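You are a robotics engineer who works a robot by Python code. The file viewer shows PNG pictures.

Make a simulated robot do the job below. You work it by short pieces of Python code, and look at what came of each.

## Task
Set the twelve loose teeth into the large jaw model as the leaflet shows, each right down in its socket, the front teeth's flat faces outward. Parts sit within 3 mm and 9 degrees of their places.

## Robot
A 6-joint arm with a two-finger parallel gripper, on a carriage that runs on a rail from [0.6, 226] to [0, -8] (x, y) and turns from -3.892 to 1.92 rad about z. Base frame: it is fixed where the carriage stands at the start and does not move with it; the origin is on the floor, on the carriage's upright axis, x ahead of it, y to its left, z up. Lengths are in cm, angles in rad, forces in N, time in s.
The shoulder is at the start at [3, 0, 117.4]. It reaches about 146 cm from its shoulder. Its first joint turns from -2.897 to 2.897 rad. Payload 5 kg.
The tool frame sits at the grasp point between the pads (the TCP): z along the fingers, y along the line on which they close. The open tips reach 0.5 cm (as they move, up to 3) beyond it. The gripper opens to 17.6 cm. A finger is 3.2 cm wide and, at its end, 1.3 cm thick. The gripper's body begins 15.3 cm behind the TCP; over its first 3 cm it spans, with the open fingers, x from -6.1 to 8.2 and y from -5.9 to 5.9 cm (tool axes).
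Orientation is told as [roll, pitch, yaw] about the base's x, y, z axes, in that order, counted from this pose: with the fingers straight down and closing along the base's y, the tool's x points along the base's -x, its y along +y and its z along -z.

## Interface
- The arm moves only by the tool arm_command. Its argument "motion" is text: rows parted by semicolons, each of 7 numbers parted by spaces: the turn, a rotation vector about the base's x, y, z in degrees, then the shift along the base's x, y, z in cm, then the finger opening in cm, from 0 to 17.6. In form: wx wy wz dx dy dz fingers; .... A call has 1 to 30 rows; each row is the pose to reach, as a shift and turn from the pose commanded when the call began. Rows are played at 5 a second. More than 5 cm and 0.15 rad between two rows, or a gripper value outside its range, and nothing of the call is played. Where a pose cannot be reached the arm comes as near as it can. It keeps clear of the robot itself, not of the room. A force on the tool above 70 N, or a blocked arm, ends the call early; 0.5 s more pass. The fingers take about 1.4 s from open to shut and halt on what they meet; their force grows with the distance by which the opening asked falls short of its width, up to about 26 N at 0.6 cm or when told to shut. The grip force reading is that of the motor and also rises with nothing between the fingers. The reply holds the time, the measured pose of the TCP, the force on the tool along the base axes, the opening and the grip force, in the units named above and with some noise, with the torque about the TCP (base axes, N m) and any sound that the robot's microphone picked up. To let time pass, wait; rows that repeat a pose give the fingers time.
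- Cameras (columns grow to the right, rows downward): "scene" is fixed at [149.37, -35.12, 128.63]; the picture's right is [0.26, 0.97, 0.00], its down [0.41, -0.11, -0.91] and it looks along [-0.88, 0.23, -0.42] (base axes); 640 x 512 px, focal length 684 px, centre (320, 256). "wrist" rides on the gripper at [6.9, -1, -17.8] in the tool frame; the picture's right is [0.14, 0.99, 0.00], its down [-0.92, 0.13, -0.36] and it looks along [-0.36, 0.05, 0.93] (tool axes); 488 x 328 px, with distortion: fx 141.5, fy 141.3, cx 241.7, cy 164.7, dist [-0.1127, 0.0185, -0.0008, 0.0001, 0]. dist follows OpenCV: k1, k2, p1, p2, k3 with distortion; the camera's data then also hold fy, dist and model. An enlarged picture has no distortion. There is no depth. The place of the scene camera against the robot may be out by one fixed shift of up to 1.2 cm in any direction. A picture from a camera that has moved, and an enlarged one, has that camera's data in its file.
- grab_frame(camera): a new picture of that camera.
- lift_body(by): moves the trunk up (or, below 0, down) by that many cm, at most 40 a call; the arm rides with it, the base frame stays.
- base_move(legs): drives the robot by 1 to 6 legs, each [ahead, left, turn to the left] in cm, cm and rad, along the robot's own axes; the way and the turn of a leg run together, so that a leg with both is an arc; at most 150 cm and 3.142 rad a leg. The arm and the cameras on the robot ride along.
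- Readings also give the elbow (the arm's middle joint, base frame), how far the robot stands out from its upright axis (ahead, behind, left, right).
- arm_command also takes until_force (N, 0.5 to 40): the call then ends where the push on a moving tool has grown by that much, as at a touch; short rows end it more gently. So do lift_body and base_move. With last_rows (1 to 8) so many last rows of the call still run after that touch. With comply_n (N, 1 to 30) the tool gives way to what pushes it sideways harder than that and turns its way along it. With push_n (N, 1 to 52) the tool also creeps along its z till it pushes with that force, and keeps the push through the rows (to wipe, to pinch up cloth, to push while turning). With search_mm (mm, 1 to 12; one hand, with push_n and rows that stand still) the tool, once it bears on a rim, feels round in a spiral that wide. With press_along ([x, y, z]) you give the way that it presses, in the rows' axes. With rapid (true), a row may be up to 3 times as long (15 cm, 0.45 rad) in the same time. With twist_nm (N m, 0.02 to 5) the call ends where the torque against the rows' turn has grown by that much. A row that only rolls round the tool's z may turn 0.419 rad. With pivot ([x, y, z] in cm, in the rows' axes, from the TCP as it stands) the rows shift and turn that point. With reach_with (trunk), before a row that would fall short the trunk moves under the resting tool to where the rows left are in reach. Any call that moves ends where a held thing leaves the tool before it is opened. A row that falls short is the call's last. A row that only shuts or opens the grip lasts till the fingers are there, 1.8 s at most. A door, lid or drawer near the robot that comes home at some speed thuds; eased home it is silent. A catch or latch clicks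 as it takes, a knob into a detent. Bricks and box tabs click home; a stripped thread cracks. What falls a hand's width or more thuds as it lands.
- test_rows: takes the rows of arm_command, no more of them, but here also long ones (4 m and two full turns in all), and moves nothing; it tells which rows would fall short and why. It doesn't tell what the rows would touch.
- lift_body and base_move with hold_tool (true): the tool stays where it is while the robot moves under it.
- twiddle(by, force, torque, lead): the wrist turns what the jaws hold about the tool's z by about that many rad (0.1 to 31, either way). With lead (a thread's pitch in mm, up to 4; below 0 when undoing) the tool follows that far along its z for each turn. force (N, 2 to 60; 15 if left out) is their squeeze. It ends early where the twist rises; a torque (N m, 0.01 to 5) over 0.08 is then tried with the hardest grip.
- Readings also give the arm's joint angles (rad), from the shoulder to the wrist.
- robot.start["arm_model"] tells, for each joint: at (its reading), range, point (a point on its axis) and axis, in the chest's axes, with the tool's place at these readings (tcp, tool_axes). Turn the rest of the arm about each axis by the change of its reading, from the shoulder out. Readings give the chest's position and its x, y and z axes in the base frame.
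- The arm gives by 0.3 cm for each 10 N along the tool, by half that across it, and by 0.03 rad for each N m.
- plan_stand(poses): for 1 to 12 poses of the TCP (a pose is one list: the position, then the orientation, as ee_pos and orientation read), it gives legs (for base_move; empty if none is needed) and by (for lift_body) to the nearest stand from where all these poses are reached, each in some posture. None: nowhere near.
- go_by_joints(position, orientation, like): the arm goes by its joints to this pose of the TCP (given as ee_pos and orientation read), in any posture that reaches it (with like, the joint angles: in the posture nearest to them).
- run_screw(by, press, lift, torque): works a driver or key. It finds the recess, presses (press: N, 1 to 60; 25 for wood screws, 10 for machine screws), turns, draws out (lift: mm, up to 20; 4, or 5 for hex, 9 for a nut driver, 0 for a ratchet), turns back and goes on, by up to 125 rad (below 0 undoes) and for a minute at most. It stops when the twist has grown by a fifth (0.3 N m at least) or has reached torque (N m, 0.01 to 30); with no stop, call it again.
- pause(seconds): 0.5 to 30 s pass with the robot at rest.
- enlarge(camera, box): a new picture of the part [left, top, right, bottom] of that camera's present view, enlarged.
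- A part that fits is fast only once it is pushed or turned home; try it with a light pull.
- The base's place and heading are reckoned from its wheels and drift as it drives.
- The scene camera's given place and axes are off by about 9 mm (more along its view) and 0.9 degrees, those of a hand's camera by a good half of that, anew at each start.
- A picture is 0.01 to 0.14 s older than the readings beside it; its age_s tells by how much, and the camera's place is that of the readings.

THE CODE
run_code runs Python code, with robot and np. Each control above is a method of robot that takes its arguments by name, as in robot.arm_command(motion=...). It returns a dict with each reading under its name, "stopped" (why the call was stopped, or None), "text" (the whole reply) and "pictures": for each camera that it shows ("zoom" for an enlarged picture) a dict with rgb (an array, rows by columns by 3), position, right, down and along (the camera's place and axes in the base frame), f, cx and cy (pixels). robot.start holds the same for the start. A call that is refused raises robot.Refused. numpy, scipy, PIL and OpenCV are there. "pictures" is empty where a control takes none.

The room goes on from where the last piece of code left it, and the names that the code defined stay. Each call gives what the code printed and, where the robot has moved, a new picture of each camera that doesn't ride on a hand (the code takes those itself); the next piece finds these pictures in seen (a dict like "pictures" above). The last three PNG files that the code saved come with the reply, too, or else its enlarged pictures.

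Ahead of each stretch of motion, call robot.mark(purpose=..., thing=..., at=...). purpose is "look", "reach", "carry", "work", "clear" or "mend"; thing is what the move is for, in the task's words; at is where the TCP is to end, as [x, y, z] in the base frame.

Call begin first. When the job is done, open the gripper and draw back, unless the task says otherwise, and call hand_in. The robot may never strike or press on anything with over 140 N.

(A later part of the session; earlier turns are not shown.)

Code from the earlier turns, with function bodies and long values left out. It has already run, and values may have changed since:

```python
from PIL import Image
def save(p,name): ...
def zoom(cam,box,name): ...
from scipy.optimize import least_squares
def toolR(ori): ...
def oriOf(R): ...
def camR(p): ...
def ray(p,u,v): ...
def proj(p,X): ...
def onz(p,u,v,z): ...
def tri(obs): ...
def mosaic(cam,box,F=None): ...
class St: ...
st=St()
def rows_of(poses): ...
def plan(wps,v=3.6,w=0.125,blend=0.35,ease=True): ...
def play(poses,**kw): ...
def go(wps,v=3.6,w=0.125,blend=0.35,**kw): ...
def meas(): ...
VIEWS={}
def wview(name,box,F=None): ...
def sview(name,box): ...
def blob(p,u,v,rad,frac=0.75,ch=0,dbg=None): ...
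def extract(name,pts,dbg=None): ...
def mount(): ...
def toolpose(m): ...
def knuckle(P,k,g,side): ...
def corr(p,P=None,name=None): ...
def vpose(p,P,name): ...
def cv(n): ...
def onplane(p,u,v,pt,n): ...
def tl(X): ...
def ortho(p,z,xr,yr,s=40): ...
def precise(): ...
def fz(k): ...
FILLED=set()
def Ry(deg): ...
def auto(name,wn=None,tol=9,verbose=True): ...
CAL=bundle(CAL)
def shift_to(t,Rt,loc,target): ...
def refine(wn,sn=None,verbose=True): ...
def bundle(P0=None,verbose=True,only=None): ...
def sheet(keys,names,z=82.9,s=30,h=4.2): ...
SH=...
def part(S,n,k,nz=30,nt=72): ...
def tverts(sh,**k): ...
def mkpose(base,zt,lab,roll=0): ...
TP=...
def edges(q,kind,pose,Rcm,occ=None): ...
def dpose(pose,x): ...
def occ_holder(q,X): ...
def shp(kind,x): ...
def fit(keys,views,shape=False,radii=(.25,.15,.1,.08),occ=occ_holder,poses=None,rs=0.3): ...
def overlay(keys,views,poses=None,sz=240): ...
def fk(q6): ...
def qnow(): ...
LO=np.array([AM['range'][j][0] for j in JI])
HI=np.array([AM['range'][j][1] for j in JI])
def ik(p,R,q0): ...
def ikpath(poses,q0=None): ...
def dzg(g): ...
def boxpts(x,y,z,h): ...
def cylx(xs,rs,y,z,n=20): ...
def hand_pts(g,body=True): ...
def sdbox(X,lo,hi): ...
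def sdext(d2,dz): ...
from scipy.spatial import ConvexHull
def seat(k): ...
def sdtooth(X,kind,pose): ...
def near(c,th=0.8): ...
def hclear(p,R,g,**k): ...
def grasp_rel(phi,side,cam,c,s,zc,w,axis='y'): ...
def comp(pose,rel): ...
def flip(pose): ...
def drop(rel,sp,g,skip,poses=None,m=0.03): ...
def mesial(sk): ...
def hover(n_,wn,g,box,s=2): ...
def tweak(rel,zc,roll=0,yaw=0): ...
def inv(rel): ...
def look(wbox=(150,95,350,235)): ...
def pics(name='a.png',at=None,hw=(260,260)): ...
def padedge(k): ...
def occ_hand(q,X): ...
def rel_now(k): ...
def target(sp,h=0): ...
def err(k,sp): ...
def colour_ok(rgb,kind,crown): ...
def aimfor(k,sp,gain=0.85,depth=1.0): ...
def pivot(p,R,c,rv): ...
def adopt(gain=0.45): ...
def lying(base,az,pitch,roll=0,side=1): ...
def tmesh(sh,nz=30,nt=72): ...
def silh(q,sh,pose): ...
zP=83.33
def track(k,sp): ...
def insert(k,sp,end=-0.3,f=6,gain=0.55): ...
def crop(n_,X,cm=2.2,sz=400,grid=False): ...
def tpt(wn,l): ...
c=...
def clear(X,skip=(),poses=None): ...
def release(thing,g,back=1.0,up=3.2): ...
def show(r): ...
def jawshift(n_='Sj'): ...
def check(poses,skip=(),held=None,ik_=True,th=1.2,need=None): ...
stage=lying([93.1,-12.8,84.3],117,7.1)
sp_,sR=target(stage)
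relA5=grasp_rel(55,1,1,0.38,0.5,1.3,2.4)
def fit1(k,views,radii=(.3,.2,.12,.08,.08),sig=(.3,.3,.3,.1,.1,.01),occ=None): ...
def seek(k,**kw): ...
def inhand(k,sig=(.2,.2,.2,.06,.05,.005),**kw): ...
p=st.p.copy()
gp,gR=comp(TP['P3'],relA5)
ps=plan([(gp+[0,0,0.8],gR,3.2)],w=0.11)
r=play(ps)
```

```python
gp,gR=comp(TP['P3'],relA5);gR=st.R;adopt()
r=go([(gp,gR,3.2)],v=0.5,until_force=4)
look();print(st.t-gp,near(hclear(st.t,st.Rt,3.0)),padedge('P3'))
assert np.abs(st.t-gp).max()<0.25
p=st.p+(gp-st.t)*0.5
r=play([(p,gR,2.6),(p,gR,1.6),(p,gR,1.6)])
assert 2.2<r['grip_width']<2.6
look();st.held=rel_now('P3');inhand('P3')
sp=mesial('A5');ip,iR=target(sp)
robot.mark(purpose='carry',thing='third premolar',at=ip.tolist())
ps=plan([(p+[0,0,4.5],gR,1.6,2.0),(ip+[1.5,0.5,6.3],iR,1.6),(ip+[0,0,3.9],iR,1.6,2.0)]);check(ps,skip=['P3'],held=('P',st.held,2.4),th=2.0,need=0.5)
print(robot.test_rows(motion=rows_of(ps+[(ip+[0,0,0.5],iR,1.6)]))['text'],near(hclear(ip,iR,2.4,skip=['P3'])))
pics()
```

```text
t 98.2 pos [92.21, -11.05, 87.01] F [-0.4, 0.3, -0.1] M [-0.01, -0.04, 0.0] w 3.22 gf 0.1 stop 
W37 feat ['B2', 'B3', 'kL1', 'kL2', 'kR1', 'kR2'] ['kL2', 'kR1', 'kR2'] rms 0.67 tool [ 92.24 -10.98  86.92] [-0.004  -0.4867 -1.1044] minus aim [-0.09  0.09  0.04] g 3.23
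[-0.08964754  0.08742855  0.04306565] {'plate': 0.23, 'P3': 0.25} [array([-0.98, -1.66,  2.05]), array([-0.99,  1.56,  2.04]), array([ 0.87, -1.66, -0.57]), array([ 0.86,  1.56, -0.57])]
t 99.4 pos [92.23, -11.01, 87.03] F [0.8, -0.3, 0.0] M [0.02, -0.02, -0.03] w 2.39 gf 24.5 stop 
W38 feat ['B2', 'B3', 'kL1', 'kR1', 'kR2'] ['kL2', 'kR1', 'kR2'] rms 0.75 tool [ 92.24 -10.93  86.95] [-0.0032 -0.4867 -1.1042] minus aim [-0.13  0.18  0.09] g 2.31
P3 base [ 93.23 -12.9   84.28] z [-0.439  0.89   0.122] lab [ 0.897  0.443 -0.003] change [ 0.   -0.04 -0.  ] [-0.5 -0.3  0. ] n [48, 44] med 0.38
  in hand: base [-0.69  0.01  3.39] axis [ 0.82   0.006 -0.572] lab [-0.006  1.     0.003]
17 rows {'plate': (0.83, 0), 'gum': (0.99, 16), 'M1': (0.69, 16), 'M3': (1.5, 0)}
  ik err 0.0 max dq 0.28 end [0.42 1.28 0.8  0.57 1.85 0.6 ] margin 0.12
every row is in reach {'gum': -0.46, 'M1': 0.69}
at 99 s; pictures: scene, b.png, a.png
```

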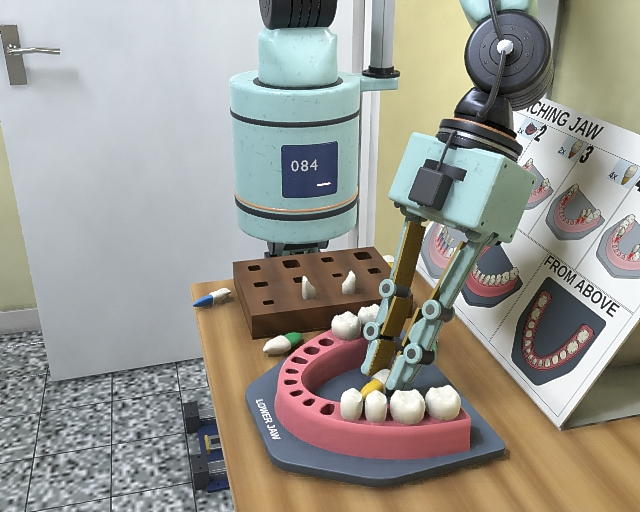

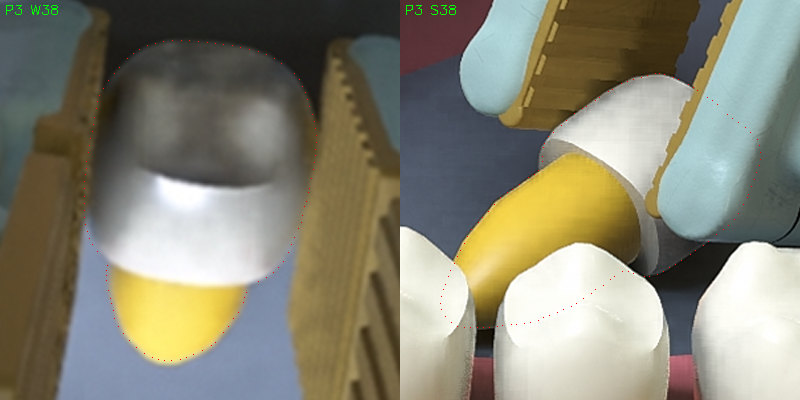

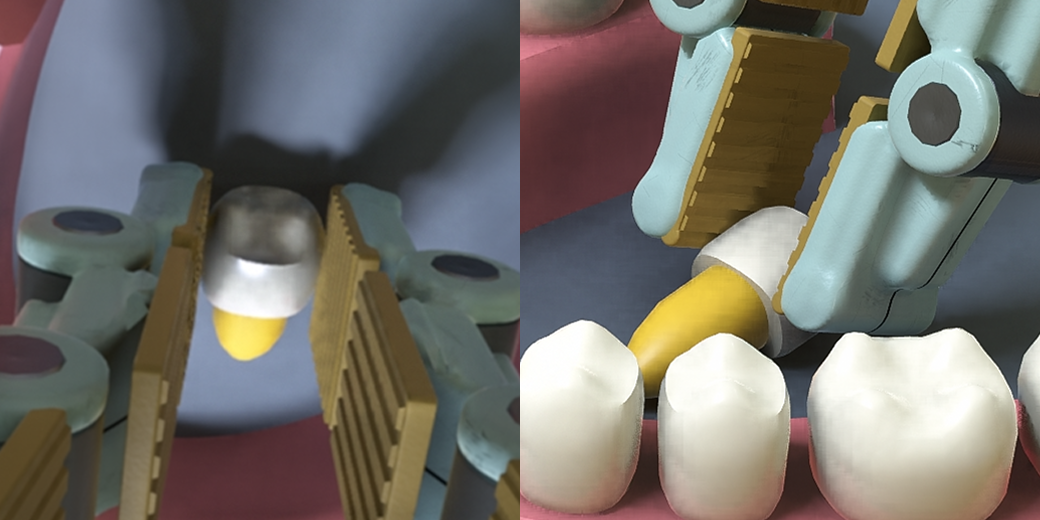

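```python
r=play(ps);look();inhand('P3');err('P3',sp);pics(at=TP['P3'][0])
```

```text
t 103.3 pos [87.71, -19.13, 93.03] F [-0.1, 0.2, -0.2] M [-0.02, -0.03, -0.01] w 2.39 gf 25.2 stop 
W39 feat ['H02', 'H10', 'H12', 'H20', 'H23', 'A4', 'A3', 'A2', 'A1', 'H13', 'H11', 'kL1', 'kL2', 'kR1', 'kR2'] [] rms 0.46 tool [ 87.73 -19.26  93.  ] [-0.003   0.9633 -1.0968] minus aim [-0.21 -0.03 -0.08] g 2.31
P3 base [ 86.72 -17.02  90.56] z [0.02  0.048 0.999] lab [ 0.889  0.457 -0.039] change [0.08 0.12 0.06] [-1.8 -2.  -0. ] n [51, 22] med 0.61
  in hand: base [-0.6   0.14  3.41] axis [ 0.839  0.038 -0.543] lab [-0.032  0.999  0.02 ]
  tooth vs seat: base [-0.15  0.08  3.88] tip [-0.21 -0.06  0.99] rot deg [-2.7  1.1  0. ]
at 103 s; pictures: scene, b.png, a.png
```

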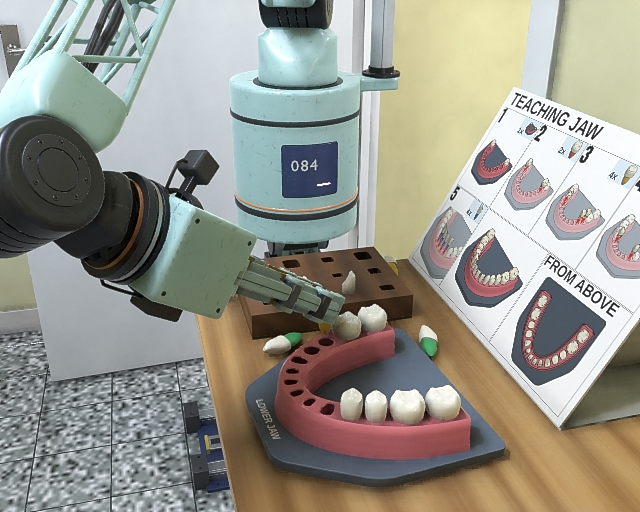

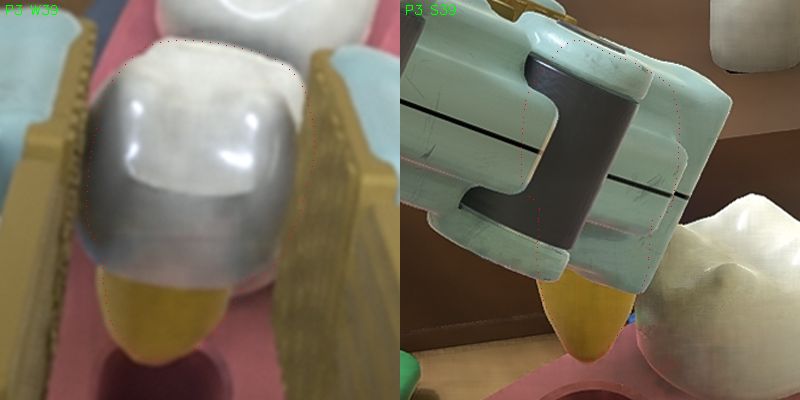

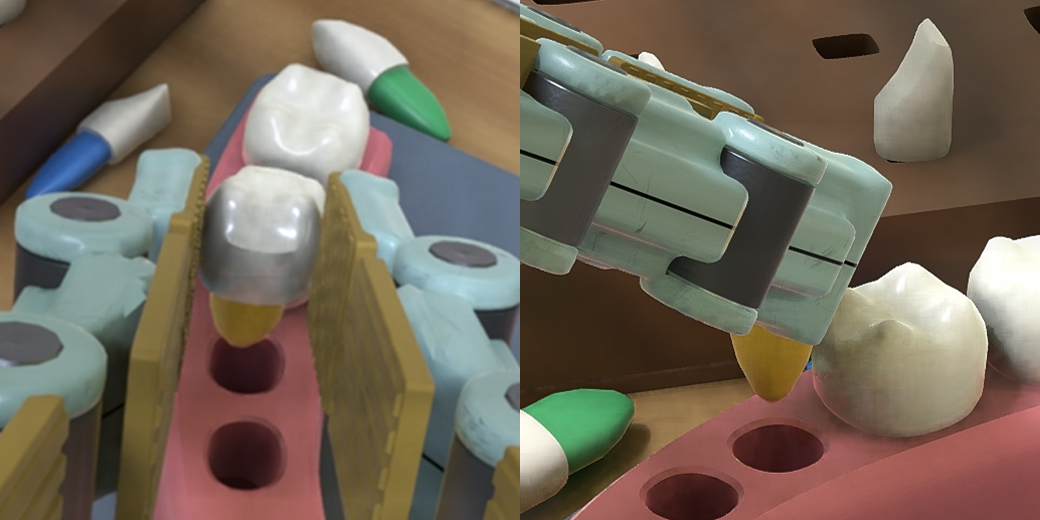

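```python
st.held=mkpose([-0.69,0.01,3.39],[0.82,0.004,-0.572],[-0.004,1,0.002])
TP['P3']=comp((st.t,st.Rt),st.held);err('P3',sp);overlay(['P3'],{'P3':[st.wn,st.sn]},sz=300).save('c.png')
p=aimfor('P3',sp,0.55);R_=st.R
r=go([(p+[0,0,2.8],R_,1.6),(p+[0,0,1.8],R_,1.6)],v=0.75,until_force=5);track('P3',sp)
assert not r['stopped']
p=aimfor('P3',sp,0.55)
r=go([(p+[0,0,1.45],R_,1.6),(p+[0,0,0.35],R_,1.6)],v=0.38,until_force=5);track('P3',sp)
```

```text
tooth vs seat: base [-0.24 -0.04  3.82] tip [-0.25 -0.04  0.92] rot deg [-0.1  0.3  0.1]
t 104.7 pos [87.89, -19.21, 91.23] F [-0.1, -0.2, 0.5] M [-0.01, 0.0, 0.0] w 2.39 gf 25.4 stop 
W40 feat ['H02', 'H10', 'H12', 'H20', 'H23', 'A4', 'A3', 'A2', 'A1', 'H13', 'H11', 'kL1', 'kL2', 'kR1', 'kR2'] [] rms 0.73 tool [ 87.94 -19.31  91.14] [-0.005   0.9627 -1.0971] minus aim [-0.14 -0.11  0.07] g 2.31
  tooth vs seat: base [-0.03 -0.1   1.95] tip [-0.05 -0.1  -0.95] rot deg [-0.1  0.4  0.1]
(aim resynced)
t 106.6 pos [87.96, -19.08, 89.67] F [-2.7, -0.3, 0.5] M [0.01, 0.08, 0.05] w 2.39 gf 24.9 stop stopped in row 6: the force on the tool changed by as much a
W41 feat ['H02', 'H12', 'H20', 'H23', 'A3', 'A2', 'H13', 'H11', 'kL1', 'kL2', 'kR1', 'kR2'] [] rms 0.9 tool [ 88.01 -19.22  89.63] [-0.0048  0.9672 -1.0938] minus aim [ 0.05 -0.14 -0.04] g 2.31
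  tooth vs seat: base [ 0.03 -0.    0.45] tip [ 0.01  0.   -2.45] rot deg [0.1 0.5 0.3]
at 107 s; pictures: scene, c.png, b.png, a.png
```

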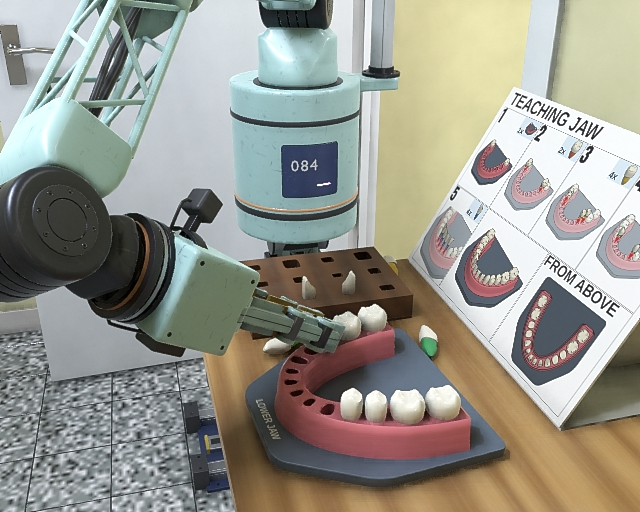

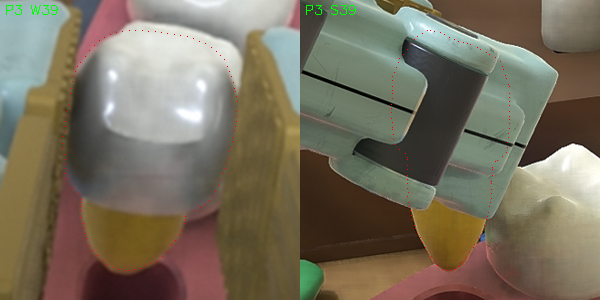

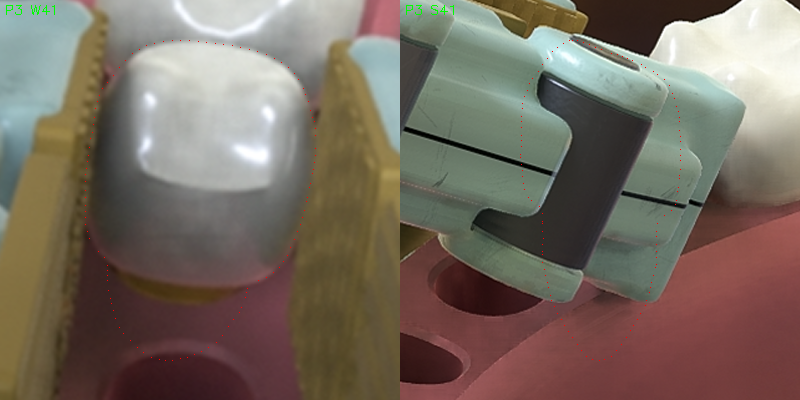

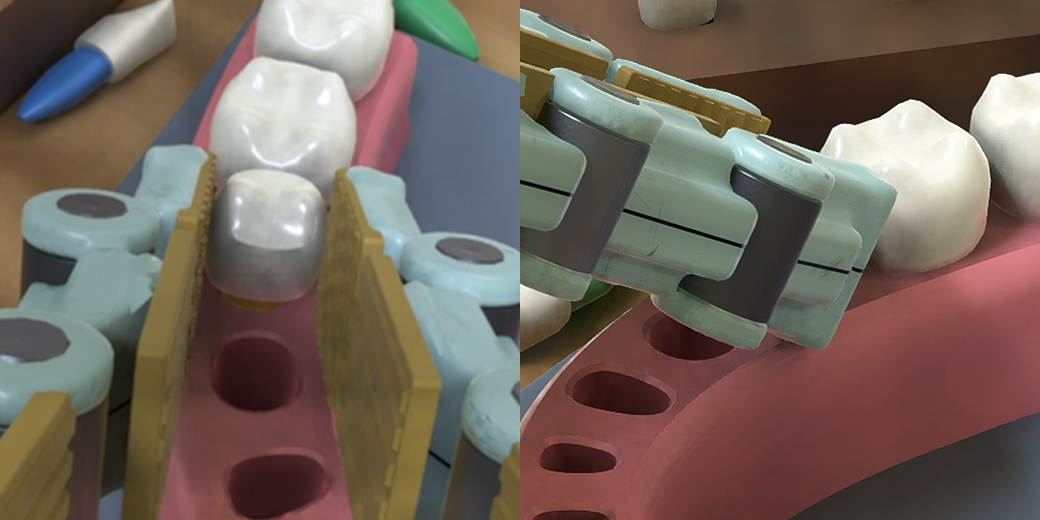

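```python
r=release('third premolar',3.1)
TP['P3']=sp;FILLED.add('A5')
b,R=TP['P4'];az=np.degrees(np.arctan2(R[1,2],R[0,2]));gR=Ry(az-270)
mid=b+R[:,2]*(2.35-2.93)/2;gp=mid+0.5*gR[:,0];gp[2]=82.3+2.97
print(gp,near(hclear(gp,gR,6.2),6))
robot.mark(purpose='reach',thing='fourth premolar',at=gp.tolist())
ps=plan([(gp+[3,-1.5,8.5],gR,6.2),(gp+[0,0,4.2],gR,6.2,2.5)]);check(ps,th=2,need=0.5)
r=play(ps);look((90,70,400,235));pics();print(near(hclear([*st.t[:2],gp[2]],st.Rt,6.2)))
seek('P4',radii=(.15,.1,.08),sig=(.1,.1,.1,.03,.003,.002))
Sj=sview('Sj',[280,295,387,381]);save(Sj,'c.png');jawshift()
stage=lying([92.4,-11.6,84.3],119,7.1);sp_,sR=comp(stage,(R.T@(gp-b),R.T@gR));print(near(hclear(sp_,sR,6.3),2))
relA4=grasp_rel(44,1,1,0.38,0.68,1.3,2.4);print(near(hclear(*comp(stage,relA4),3.2),6))
```

```text
3 rows {'gum': (0.05, 0), 'P3': (0.35, 0), 'M1': (1.0, 0)}
t 107.9 pos [88.59, -19.95, 93.4] F [0.2, 1.0, -0.5] M [0.02, 0.02, -0.01] w 3.08 gf 0.0 stop 
[6.37150885e+01 5.45911268e-02 8.52700000e+01] {'table': 0.21, 'holder': 0.4, 'P4': 0.46, 'leaflet': 1.6}
13 rows {'holder': (1.02, 12), 'P3': (1.42, 0), 'M1': (1.01, 2), 'M3': (0.99, 3), 'I4': (1.74, 5), 'P4': (1.51, 12)}
  ik err 0.0 max dq 0.29 end [-0.    0.65  2.2   0.    0.29  1.66] margin 0.23
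t 111.0 pos [63.53, -0.02, 89.56] F [0.2, -0.1, 0.2] M [0.01, 0.04, -0.02] w 6.13 gf 0.1 stop 
W42 feat ['H02', 'H12', 'H11', 'kL1', 'kL2', 'kR1'] ['kL1', 'kL2', 'kR1', 'kR2'] rms 0.67 tool [ 6.359e+01 -5.000e-02  8.950e+01] [ 1.0600e-02 -1.5000e-03 -1.6575e+00] minus aim [-0.13 -0.11  0.03] g 6.16
{'table': 0.17, 'holder': 0.29, 'P4': 0.37}
P4 base [63.4  -0.39 82.9 ] z [-0.989  0.082  0.124] lab [0.082 0.997 0.001] change [ 0.01  0.02 -0.  ] [0.4 0.  0. ] n [109, 40] med 0.49
shift px {'A4': [-0.1, 0.0], 'A3': [0.3, 0.0], 'A2': [0.2, 0.2]}
{'plate': 0.23, 'P2': 1.51, 'P1': 1.51, 'table': 1.61, 'M2': 1.79, 'gum': 1.88}
{'plate': 0.18, 'gum': 0.26, 'M3': 0.31, 'M1': 1.33, 'table': 1.56, 'P3': 1.7, 'leaflet': 2.56, 'M2': 3.41, 'M4': 3.59, 'P2': 4.35, 'C2': 4.66, 'P1': 5.48}
at 111 s; pictures: scene, a.png, b.png, c.png
```

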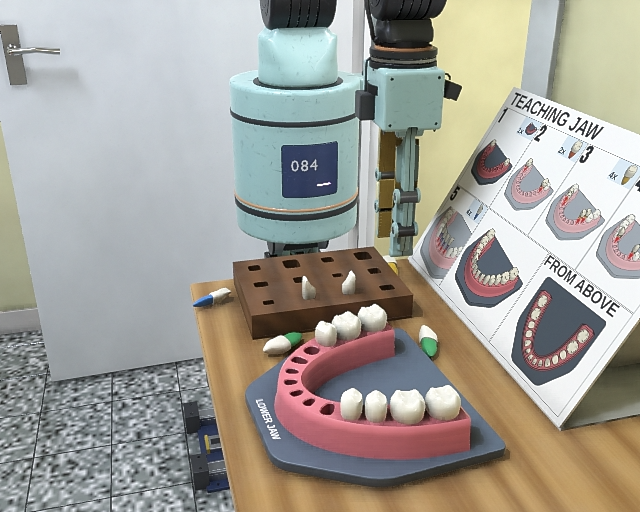

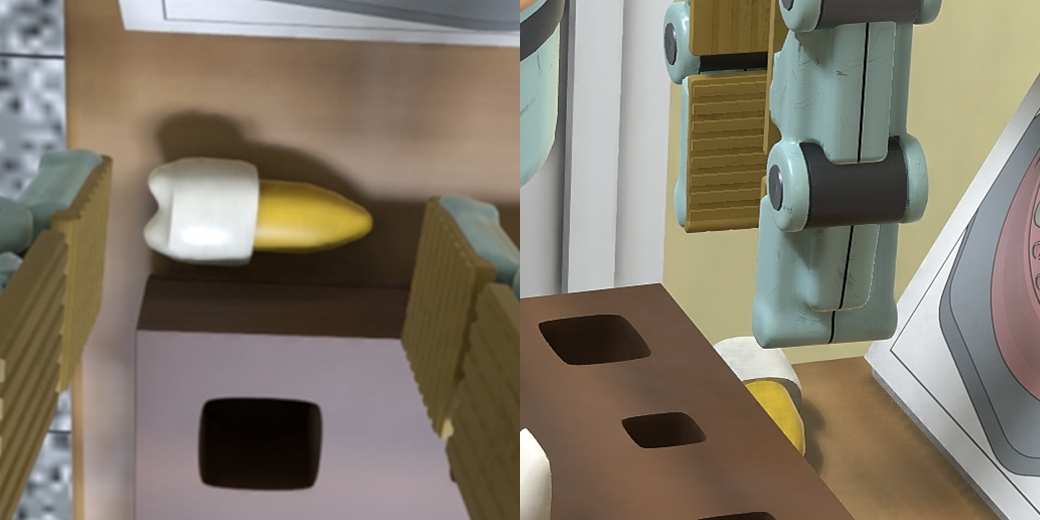

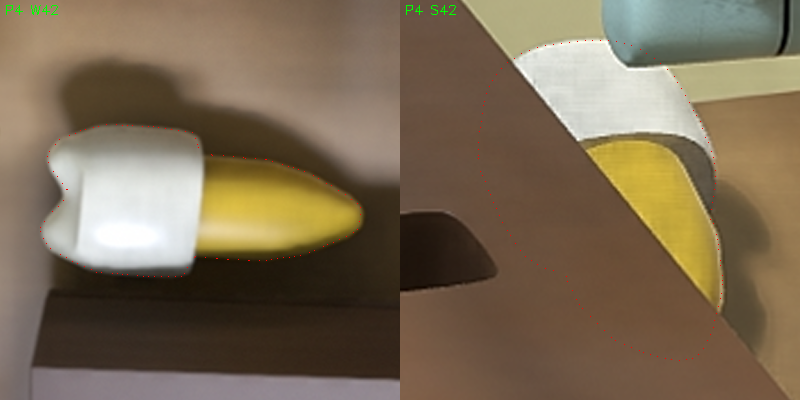

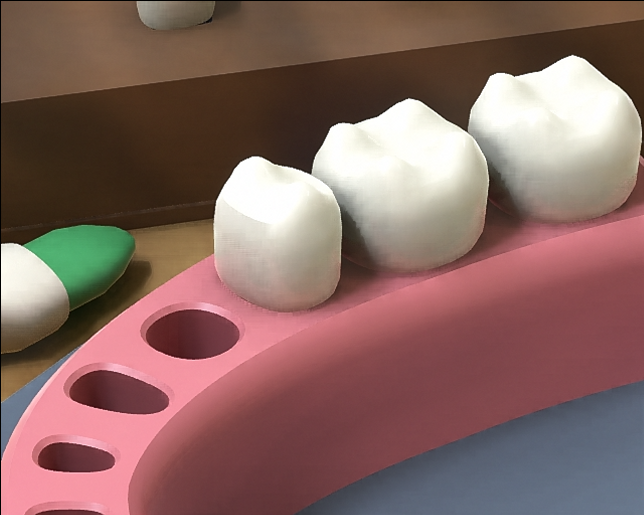

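```python
stage=lying([93.4,-12.4,84.3],117,7.1);sp_,sR=comp(stage,(R.T@(gp-b),R.T@gR));print(near(hclear(sp_,sR,6.3),2));print(near(hclear(*comp(stage,relA4),3.2),4))
adopt()
r=go([(gp+[0,0,3.4],gR,6.2),(gp+[0,0,1.6],gR,6.2),(gp,gR,6.2,0.55)],v=1.0,until_force=4)
look((110,95,370,235));print(st.t-gp,near(hclear(st.t,st.Rt,5.3)),padedge('P4'))
assert not r['stopped'] and np.abs(st.t-gp).max()<0.22
p=st.p+[0,0,(gp-st.t)[2]*0.8]
r=play([(p,gR,5.5),(p,gR,4.8),(p,gR,4.8)])
look((110,95,370,235));st.held=rel_now('P4');inhand('P4');pics()
assert 5.0<r['grip_width']<5.5
sp_,sR=target(stage)
robot.mark(purpose='carry',thing='fourth premolar',at=sp_.tolist())
r=go([(p+[0.1,0.3,4.5],gR,4.8)],v=1.6);look((110,95,370,235));inhand('P4');pics()
```

```text
{'plate': 0.23, 'P1': 0.87, 'gum': 1.03, 'P2': 1.47, 'M2': 1.51, 'table': 1.61}
{'plate': 0.18, 'gum': 0.96, 'M3': 1.13, 'M1': 1.5, 'table': 1.56, 'P3': 1.71, 'M2': 2.18, 'M4': 2.61, 'leaflet': 2.93, 'P2': 3.0}
t 113.3 pos [63.72, 0.01, 85.44] F [0.5, -0.6, -0.2] M [-0.01, -0.02, -0.01] w 6.13 gf 0.1 stop 
W43 feat ['H02', 'H12', 'kL1', 'kL2', 'kR2'] ['kL1', 'kL2', 'kR2'] rms 0.79 tool [63.78 -0.   85.41] [ 8.900e-03  1.500e-03 -1.658e+00] minus aim [ 0.07 -0.05  0.14] g 6.14
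[ 0.06815271 -0.05464605  0.13618448] {'P4': -0.01, 'table': 0.3, 'holder': 0.39} [array([-0.8 ,  2.04,  2.6 ]), array([ 0.02,  2.01, -3.48]), array([-0.8 , -1.16,  2.61]), array([ 0.01, -1.19, -3.46])]
t 114.4 pos [63.75, 0.0, 85.29] F [-0.9, 0.0, -0.8] M [0.01, 0.01, -0.03] w 5.23 gf 14.3 stop 
W44 feat ['H02', 'H12', 'H23', 'kL1', 'kL2', 'kR2'] ['kL1', 'kL2', 'kR2'] rms 1.37 tool [6.379e+01 1.000e-02 8.519e+01] [ 0.0081 -0.0069 -1.6585] minus aim [ 0.08 -0.05  0.03] g 5.13
P4 base [63.48 -0.4  82.93] z [-0.985  0.091  0.148] lab [ 0.092  0.996 -0.001] change [ 0.09 -0.01  0.03] [-0.5  1.4  0. ] n [86, 11] med 0.4
  in hand: base [-0.42 -0.29  2.26] axis [ 0.003 -0.988 -0.156] lab [ 1.     0.004 -0.006]
t 115.7 pos [63.69, 0.45, 89.8] F [0.2, -0.7, 0.7] M [-0.02, 0.01, 0.01] w 5.23 gf 14.0 stop 
W45 feat ['H02', 'H12', 'H11', 'kL1', 'kL2', 'kR1'] ['kL1', 'kL2', 'kR1', 'kR2'] rms 0.5 tool [63.75  0.37 89.79] [ 0.0071 -0.0082 -1.6564] minus aim [-0.07  0.02  0.13] g 5.14
P4 base [ 6.343e+01 -4.000e-02  8.753e+01] z [-0.986  0.084  0.141] lab [ 0.085  0.996 -0.002] change [-0. -0.  0.] [ 0.3 -0.5  0. ] n [86, 44] med 0.36
  in hand: base [-0.42 -0.29  2.26] axis [-0.001 -0.989 -0.148] lab [ 1.    -0.    -0.007]
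at 116 s; pictures: scene, b.png, a.png
```

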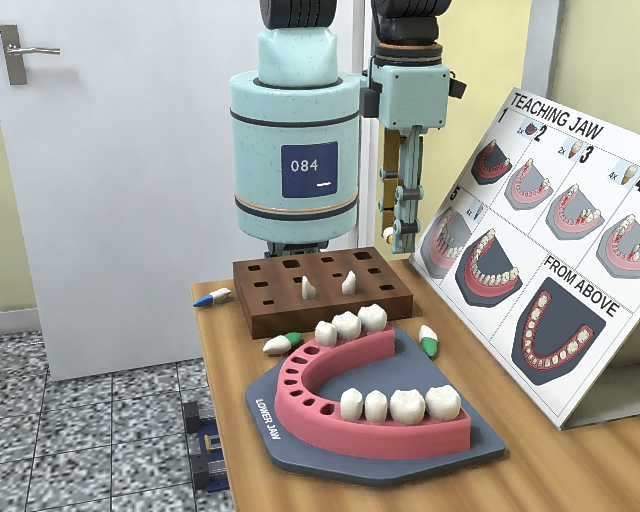

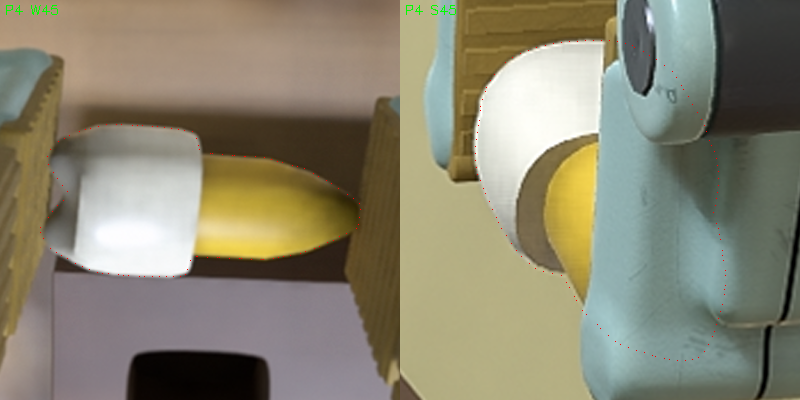

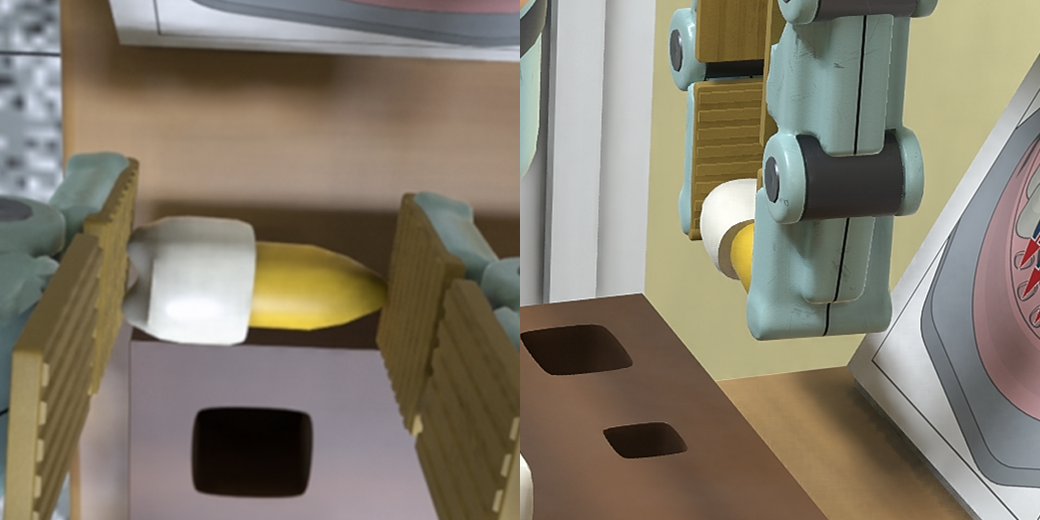

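```python
stage=lying([93.4,-12.4,84.3],117,7.6);sp_,sR=target(stage)
ps=plan([(st.p+[4,-1,4],Ry(-103),4.8),(sp_+[-4,2,7.3],sR,4.8),(sp_+[0,0,4.5],sR,4.8),(sp_+[0,0,1.0],sR,4.8,2.2)]);check(ps,skip=['P4'],held=('P',st.held,5.2),th=2.0,need=0.6)
r=play(ps);track('P4',stage)
def bottom(k): return (tverts(SH[k[0]])@TP[k][1].T+TP[k][0])[:,2].min()
r=go([(st.p+[0,0,zP-0.03-bottom('P4')],sR,4.8)],v=0.45,until_force=3);track('P4',stage);print(bottom('P4'))
assert abs(bottom('P4')-zP)<0.2
p=st.p.copy();gp,gR=comp(TP['P4'],relA4)
robot.mark(purpose='clear',thing='fourth premolar',at=(p+[0,0,2.6]).tolist())
r=play([(p,sR,6.1),(p+[0,0,1],sR,6.1),(p+[0,0,2.6],sR,6.1)])
robot.mark(purpose='reach',thing='fourth premolar',at=gp.tolist())
ps=plan([(gp+[0,0,2.5],gR,3.2)]);check(ps,need=0.3,th=2)
r=play(ps);look();b,R=TP['P4'];TP['P4']=lying([*b[:2],84.28],np.degrees(np.arctan2(R[1,2],R[0,2])),7.2);seek('P4',sig=(.3,.3,.3,.1,.01,.002));pics()
```

```text
13 rows {'plate': (0.99, 12), 'gum': (1.56, 11), 'M3': (1.5, 6), 'M1': (1.51, 7), 'P1': (1.5, 12), 'P2': (1.5, 11), 'M2': (1.61, 11)}
  ik err 0.0 max dq 0.11 end [ 0.13  0.95  1.41 -0.02  0.77  2.56] margin 0.4
t 118.6 pos [94.05, -12.45, 87.5] F [-0.7, -0.2, 0.1] M [0.0, 0.04, 0.01] w 5.23 gf 13.7 stop 
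W46 feat ['A4', 'kL1', 'kL2', 'kR2'] ['kL1', 'kL2', 'kR1', 'kR2'] rms 0.64 tool [ 94.05 -12.48  87.51] [ 0.0259 -0.0114 -2.6711] minus aim [ 0.14 -0.05 -0.05] g 5.14
  tooth vs seat: base [ 0.14 -0.08  0.95] tip [ 1.44 -2.64  0.59] rot deg [-0.7 -0.  -0. ]
t 119.7 pos [94.08, -12.5, 86.68] F [0.3, 0.4, 0.0] M [-0.01, 0.02, -0.01] w 5.23 gf 14.2 stop 
W47 feat ['A4', 'A3', 'kL1', 'kL2', 'kR2'] ['kL1', 'kL2', 'kR1', 'kR2'] rms 0.65 tool [ 94.   -12.47  86.66] [ 0.0262 -0.0115 -2.671 ] minus aim [ 0.09 -0.04  0.07] g 5.14
  tooth vs seat: base [ 0.09 -0.07  0.09] tip [ 1.4  -2.63 -0.26] rot deg [-0.7 -0.  -0. ]
83.4224258166396
t 121.0 pos [93.93, -12.26, 89.23] F [0.1, 0.4, -0.5] M [0.0, 0.08, 0.01] w 6.1 gf 0.1 stop 
15 rows {'gum': (1.3, 0), 'P1': (1.5, 0), 'P2': (1.5, 0), 'P3': (1.5, 8), 'P4': (0.87, 7), 'M1': (1.5, 6), 'M2': (1.5, 0), 'M3': (1.5, 4)}
  ik err 0.0 max dq 0.12 end [-0.1   0.9   1.73 -1.27  0.67  2.3 ] margin 0.46
t 124.5 pos [92.62, -10.41, 89.51] F [-0.4, 0.1, 0.3] M [-0.01, 0.02, -0.01] w 3.19 gf 0.1 stop 
W48 feat ['B2', 'B3', 'kL1', 'kL2', 'kR1', 'kR2'] ['kL2', 'kR2'] rms 0.5 tool [ 92.66 -10.33  89.43] [-0.0013 -0.6851 -1.0947] minus aim [0.21 0.05 0.02] g 3.22
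P4 base [ 93.5  -12.43  84.29] z [-0.451  0.883  0.126] lab [0.89  0.455 0.   ] change [0.01 0.03 0.01] [0.1 0.  0. ] n [95, 85] med 0.44
at 124 s; pictures: scene, b.png, a.png
```

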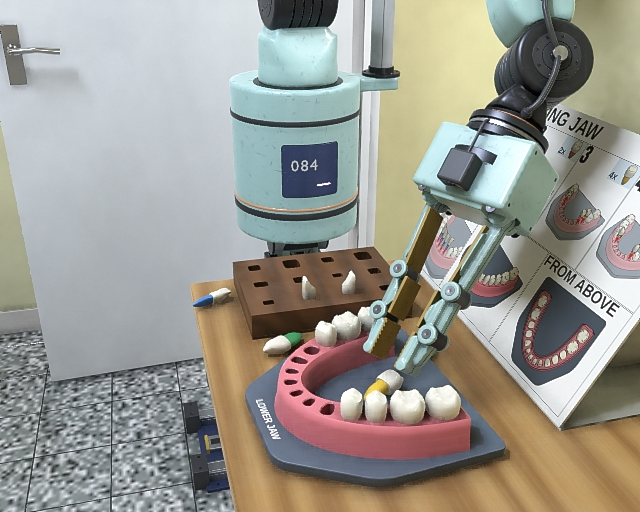

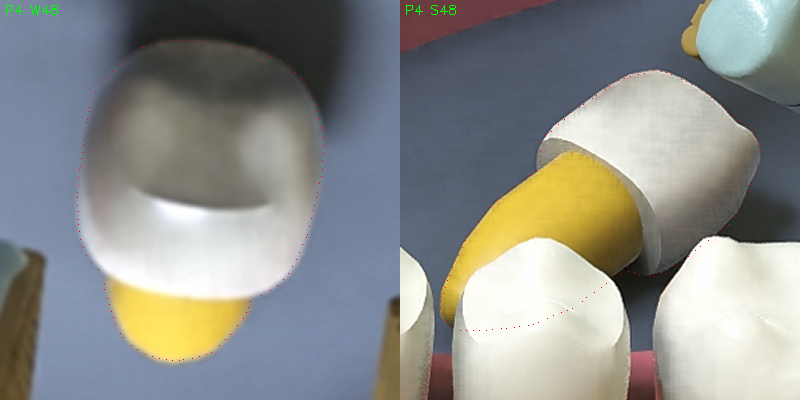

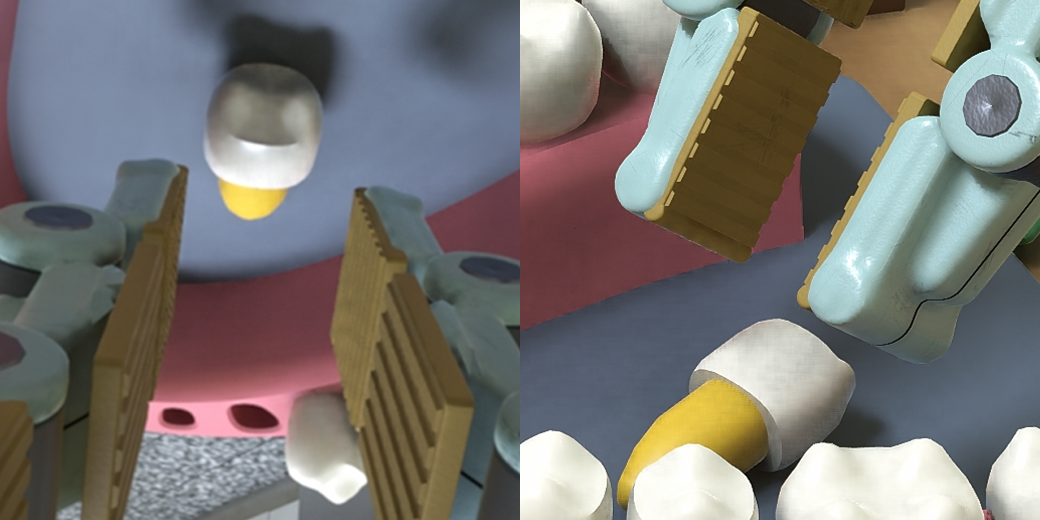

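```python
gp,gR=comp(TP['P4'],relA4);gR=st.R;adopt()
ps=plan([(gp+[0,0,1.5],gR,3.2),(gp,gR,3.2,0.55)],v=1.0);check(ps,need=0.1,th=4,ik_=False)
r=play(ps,until_force=4)
look();print(st.t-gp,near(hclear(st.t,st.Rt,3.0)),padedge('P4'))
assert np.abs(st.t-gp).max()<0.25
p=st.p+(gp-st.t)*0.5
r=play([(p,gR,2.6),(p,gR,1.6),(p,gR,1.6)])
assert 2.2<r['grip_width']<2.6
look();st.held=rel_now('P4');inhand('P4')
sp=mesial('A4');ip,iR=target(sp)
robot.mark(purpose='carry',thing='fourth premolar',at=ip.tolist())
ps=plan([(p+[0,0,4.5],gR,1.6,2.0),(ip+[1.2,1.0,6.3],iR,1.6),(ip+[0,0,3.9],iR,1.6,2.0)]);check(ps,skip=['P4'],held=('P',st.held,2.4),th=2.0,need=0.5)
tx=robot.test_rows(motion=rows_of(ps+[(ip+[0,0,0.4],iR,1.6)]))['text'];print(tx,near(hclear(ip,iR,2.4,skip=['P4'])));assert tx.startswith('every row')
r=play(ps);track('P4',sp)
```

```text
5 rows {'table': (1.55, 4), 'plate': (0.17, 4), 'gum': (1.04, 4), 'leaflet': (2.91, 4), 'P2': (2.79, 1), 'P3': (1.72, 3), 'P4': (0.39, 4), 'M1': (1.5, 1), 'M2': (1.96, 1), 'M3': (1.2, 3), 'M4': (2.51, 3)}
t 126.0 pos [92.6, -10.44, 87.03] F [-1.5, -0.9, -0.3] M [0.0, 0.02, -0.03] w 3.24 gf 0.2 stop 
W49 feat ['B2', 'B3', 'kL1', 'kL2', 'kR1', 'kR2'] ['kL2', 'kR2'] rms 0.47 tool [ 92.59 -10.38  86.92] [-0.0027 -0.6854 -1.0912] minus aim [ 0.14 -0.01  0.1 ] g 3.22
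[ 0.14040215 -0.01028349  0.09528493] {'P4': 0.18, 'plate': 0.28} [array([-0.87, -1.5 ,  1.51]), array([-0.88,  1.74,  1.52]), array([ 1.45, -1.49, -0.7 ]), array([ 1.44,  1.75, -0.68])]
t 127.2 pos [92.49, -10.44, 86.88] F [-0.4, 0.4, 0.6] M [0.0, 0.01, -0.04] w 2.42 gf 25.5 stop 
W50 feat ['B3', 'kL1', 'kR1', 'kR2'] ['kL2'] rms 0.68 tool [ 92.45 -10.35  86.86] [-0.0013 -0.6855 -1.0916] minus aim [0.08 0.01 0.09] g 2.3
P4 base [ 93.52 -12.41  84.36] z [-0.45   0.884  0.123] lab [ 0.891  0.454 -0.   ] change [0.02 0.03 0.06] [-0.1 -0.1  0. ] n [54, 52] med 0.42
  in hand: base [-0.21  0.    3.4 ] axis [ 0.69   0.007 -0.724] lab [-0.006  1.     0.004]
17 rows {'plate': (0.9, 0), 'gum': (0.99, 16), 'P3': (0.76, 16), 'M1': (1.5, 6), 'M3': (1.5, 0)}
  ik err 0.0 max dq 0.29 end [0.38 1.25 0.78 0.4  1.77 0.52] margin 0.19
every row is in reach {'gum': -0.6, 'P3': 0.61}
t 131.0 pos [89.32, -20.96, 93.06] F [0.7, -0.5, -1.4] M [0.03, 0.03, -0.02] w 2.42 gf 24.7 stop 
W51 feat ['H10', 'H12', 'H20', 'A3', 'A2', 'A1', 'H11', 'kL1', 'kL2', 'kR2'] ['kR2'] rms 1.2 tool [ 89.3  -21.01  93.07] [ 0.0245  0.7613 -0.9406] minus aim [-0.06 -0.1  -0.11] g 2.32
  tooth vs seat: base [-0.02 -0.07  3.79] tip [ 0.   -0.06  0.89] rot deg [ 0.3 -0.5 -0.5]
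at 131 s; pictures: scene, b.png, a.png
```

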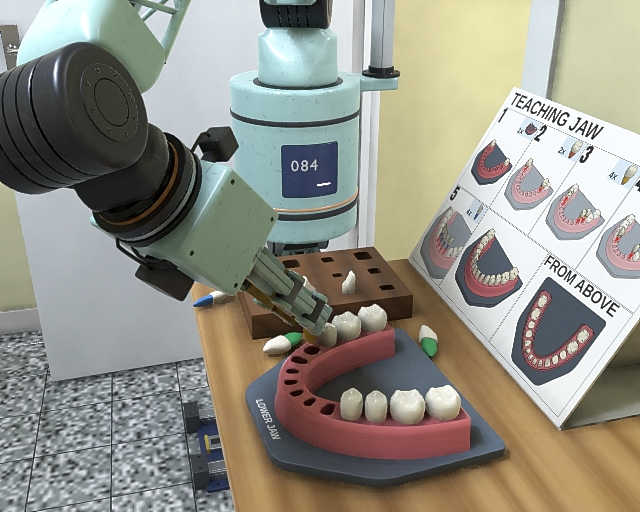

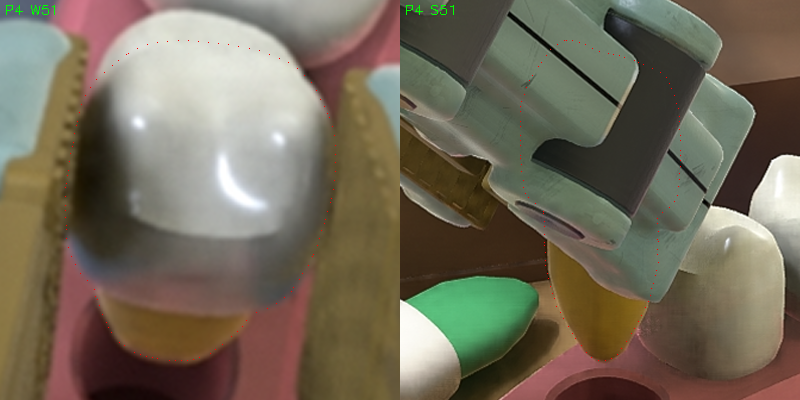

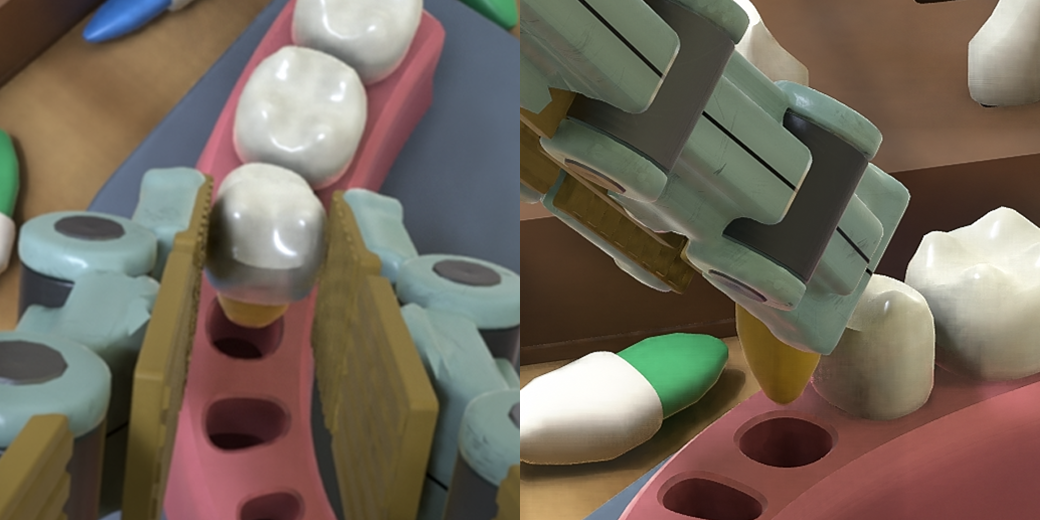

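```python
r=insert('P4',sp,end=0.45,f=5,gain=0.2)
fit(['C1','C2'],{'C1':['W7','W8','W9','S0','W1'],'C2':['W5b','W6','W8','W9','S0']},radii=(.12,.08))
for k in('C1','C2'): print(k,near(clear(tverts(SH['C'])@TP[k][1].T+TP[k][0],skip=[k]),3))
Image.fromarray(np.hstack([ortho(cv('W7'),82.9,(76,86),(-26,-14),45),ortho(cv('W5b'),82.9,(78,88),(-8,1),45)])).save('c.png')
```

```text
t 132.9 pos [89.28, -20.87, 89.97] F [0.2, -0.3, 0.5] M [0.01, 0.05, -0.02] w 2.42 gf 25.1 stop 
W52 feat ['H10', 'H20', 'A3', 'A2', 'H11', 'kL1', 'kL2', 'kR2'] [] rms 0.91 tool [ 89.29 -20.91  89.82] [ 0.0213  0.7613 -0.9409] minus aim [-0.08 -0.02 -0.02] g 2.31
  tooth vs seat: base [-0.04  0.02  0.54] tip [-0.02  0.03 -2.36] rot deg [ 0.3 -0.4 -0.3]
C1 base [ 79.96 -20.43  82.76] z [ 0.549 -0.835  0.052] lab [-0.822 -0.527  0.218] minz 81.98 n [104, 75, 99, 72, 87] med 0.78
C2 base [84.3  -3.1  82.74] z [-0.942  0.334  0.046] lab [-0.322 -0.932  0.166] minz 81.97 n [119, 119, 106, 105, 124] med 0.78
C1 {'table': 0.03, 'holder': 1.12, 'plate': 1.43, 'I3': 2.18}
C2 {'table': 0.02, 'plate': 0.21}
at 133 s; pictures: scene, b.png, a.png, c.png
```

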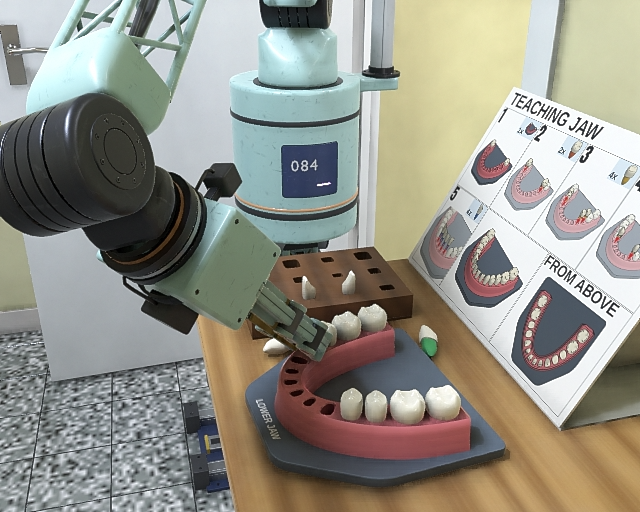

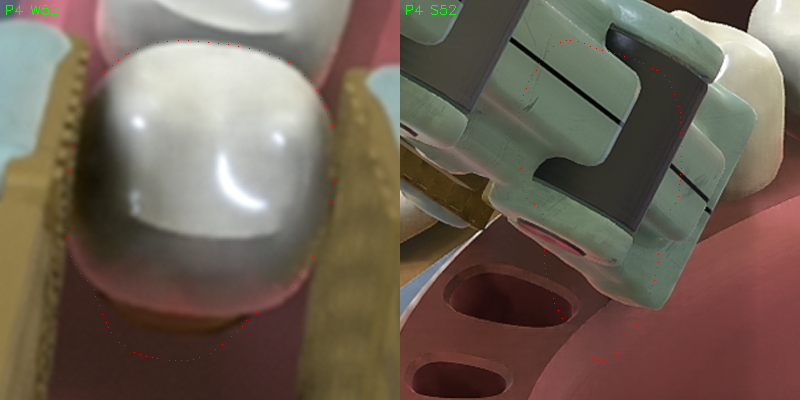

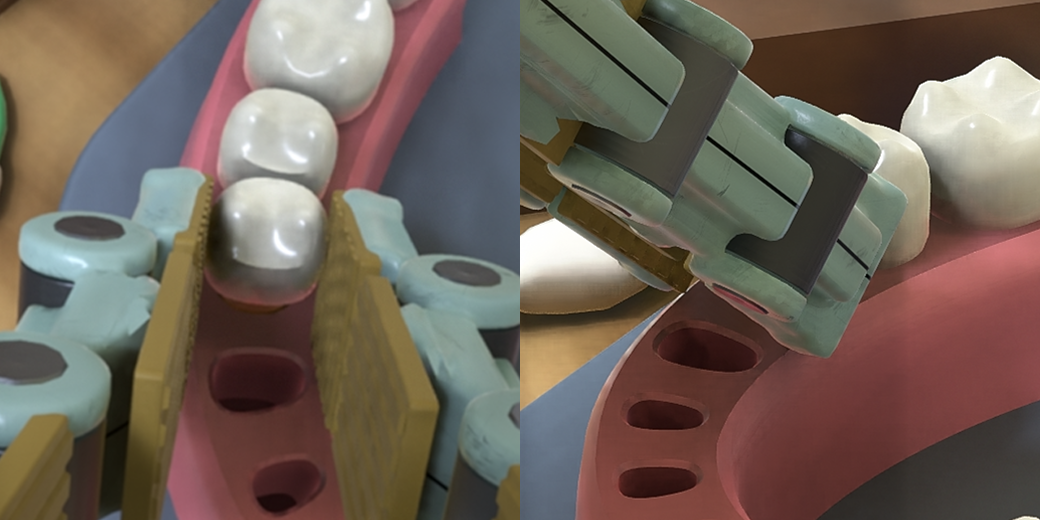

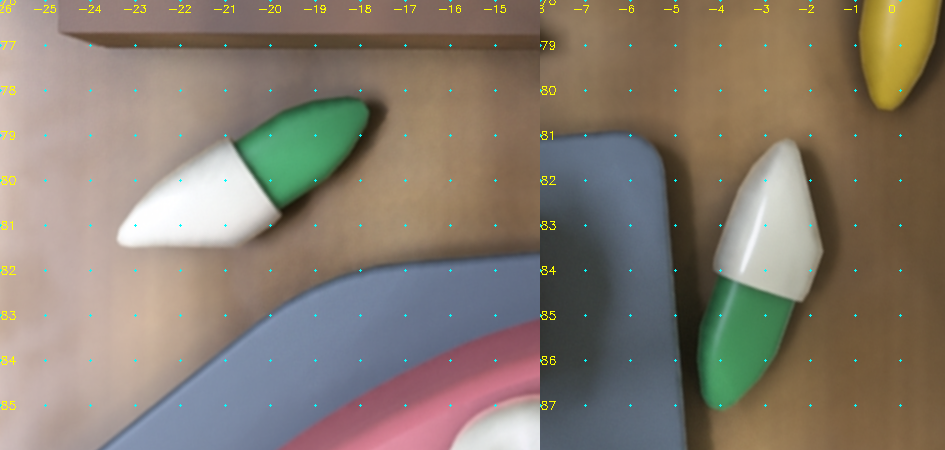

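```python
TP['P4']=sp;FILLED.add('A4')
PLATE=ConvexHull(np.array([(80.97,-6.7),(81.1,-5.85),(81.45,-5.42),(82,-5.23),(81.6,-14.5),(81.85,-17.6),(82.1,-18.75),(82.45,-19.55),(82.85,-20.15),(85.95,-23.85),(88.5,-27),(101,-26),(105.9,-16.5),(105.1,-3.4)])).equations
for k,side in(('C1',1),('C2',-1)):
    b,R=TP[k];TP[k]=lying(b,np.degrees(np.arctan2(R[1,2],R[0,2])),2.9,-11*side,side);print(TP[k][1][:,1])
def flatgrip(k,dyaw,e,off,zb=82.27,cam=1,tilt=0):
    "vertical grip across a lying tooth: pad's root-side edge at axial place e, shifted by off toward labial"
    b,R=TP[k];az=np.degrees(np.arctan2(R[1,2],R[0,2]))+dyaw;a=np.array([np.cos(np.radians(az)),np.sin(np.radians(az)),0])
    lab=R[:,1]*[1,1,0];lab/=np.linalg.norm(lab);p=b+R[:,2]*e+lab*off+a*1.6;p[2]=zb+2.97+dzg(2.6)
    return p,Ry(az+180 if cam==1 else az)
for k,es,ys in(('C1',(0.4,0.6,0.8),(-6,0,6,12)),('C2',(0.8,1.0,1.2),(0,-6,-12,-16))):
  for e in es:
    for dy in ys:
        o=[(min((c:=hclear(*flatgrip(k,dy,e,off),2.8,skip=['table'])).values()),off,c) for off in np.arange(-.4,.41,.04)];m,off,c=max(o,key=lambda a:a[0]);print(k,e,dy,round(off,2),near(c,.6))
```

```text
[-0.82560928 -0.53108797  0.19056464]
[-0.31886439 -0.92844527  0.19056464]
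C1 0.4 -6 0.28 {'plate': -0.05, 'C1': -0.02, 'holder': 0.16}
C1 0.4 0 0.16 {'plate': -0.05, 'C1': 0.15, 'holder': 0.2}
C1 0.4 6 0.28 {'plate': -0.05, 'C1': 0.03, 'holder': 0.29}
C1 0.4 12 0.4 {'plate': -0.21, 'C1': -0.11, 'holder': 0.37}
C1 0.6 -6 0.28 {'plate': -0.02, 'C1': -0.01, 'holder': 0.16}
C1 0.6 0 0.16 {'plate': -0.05, 'C1': 0.15, 'holder': 0.27}
C1 0.6 6 0.28 {'plate': -0.05, 'C1': 0.02, 'holder': 0.34}
C1 0.6 12 0.4 {'plate': -0.19, 'C1': -0.11, 'holder': 0.43}
C1 0.8 -6 0.28 {'plate': -0.0, 'C1': 0.02, 'holder': 0.17}
C1 0.8 0 0.36 {'plate': -0.05, 'C1': -0.05, 'holder': 0.23}
C1 0.8 6 0.24 {'plate': -0.05, 'C1': 0.06, 'holder': 0.41}
C1 0.8 12 0.4 {'plate': -0.16, 'C1': -0.12, 'holder': 0.56}
C2 0.8 0 -0.28 {'C2': 0.01, 'plate': 0.03}
C2 0.8 -6 -0.16 {'plate': 0.05, 'C2': 0.06}
C2 0.8 -12 -0.04 {'C2': 0.08, 'plate': 0.1}
C2 0.8 -16 0.08 {'C2': 0.11, 'plate': 0.12}
C2 1.0 0 -0.24 {'C2': 0.05, 'plate': 0.08}
C2 1.0 -6 -0.12 {'plate': 0.1, 'C2': 0.12}
C2 1.0 -12 -0.0 {'plate': 0.16, 'C2': 0.16}
C2 1.0 -16 0.08 {'C2': 0.16, 'plate': 0.24}
C2 1.2 0 -0.2 {'C2': 0.09, 'plate': 0.12}
C2 1.2 -6 -0.08 {'plate': 0.14, 'C2': 0.18}
C2 1.2 -12 0.04 {'C2': 0.24, 'plate': 0.25}
C2 1.2 -16 0.04 {'C2': 0.19, 'plate': 0.4}
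at 133 s; pictures: none, as the robot has not moved
```

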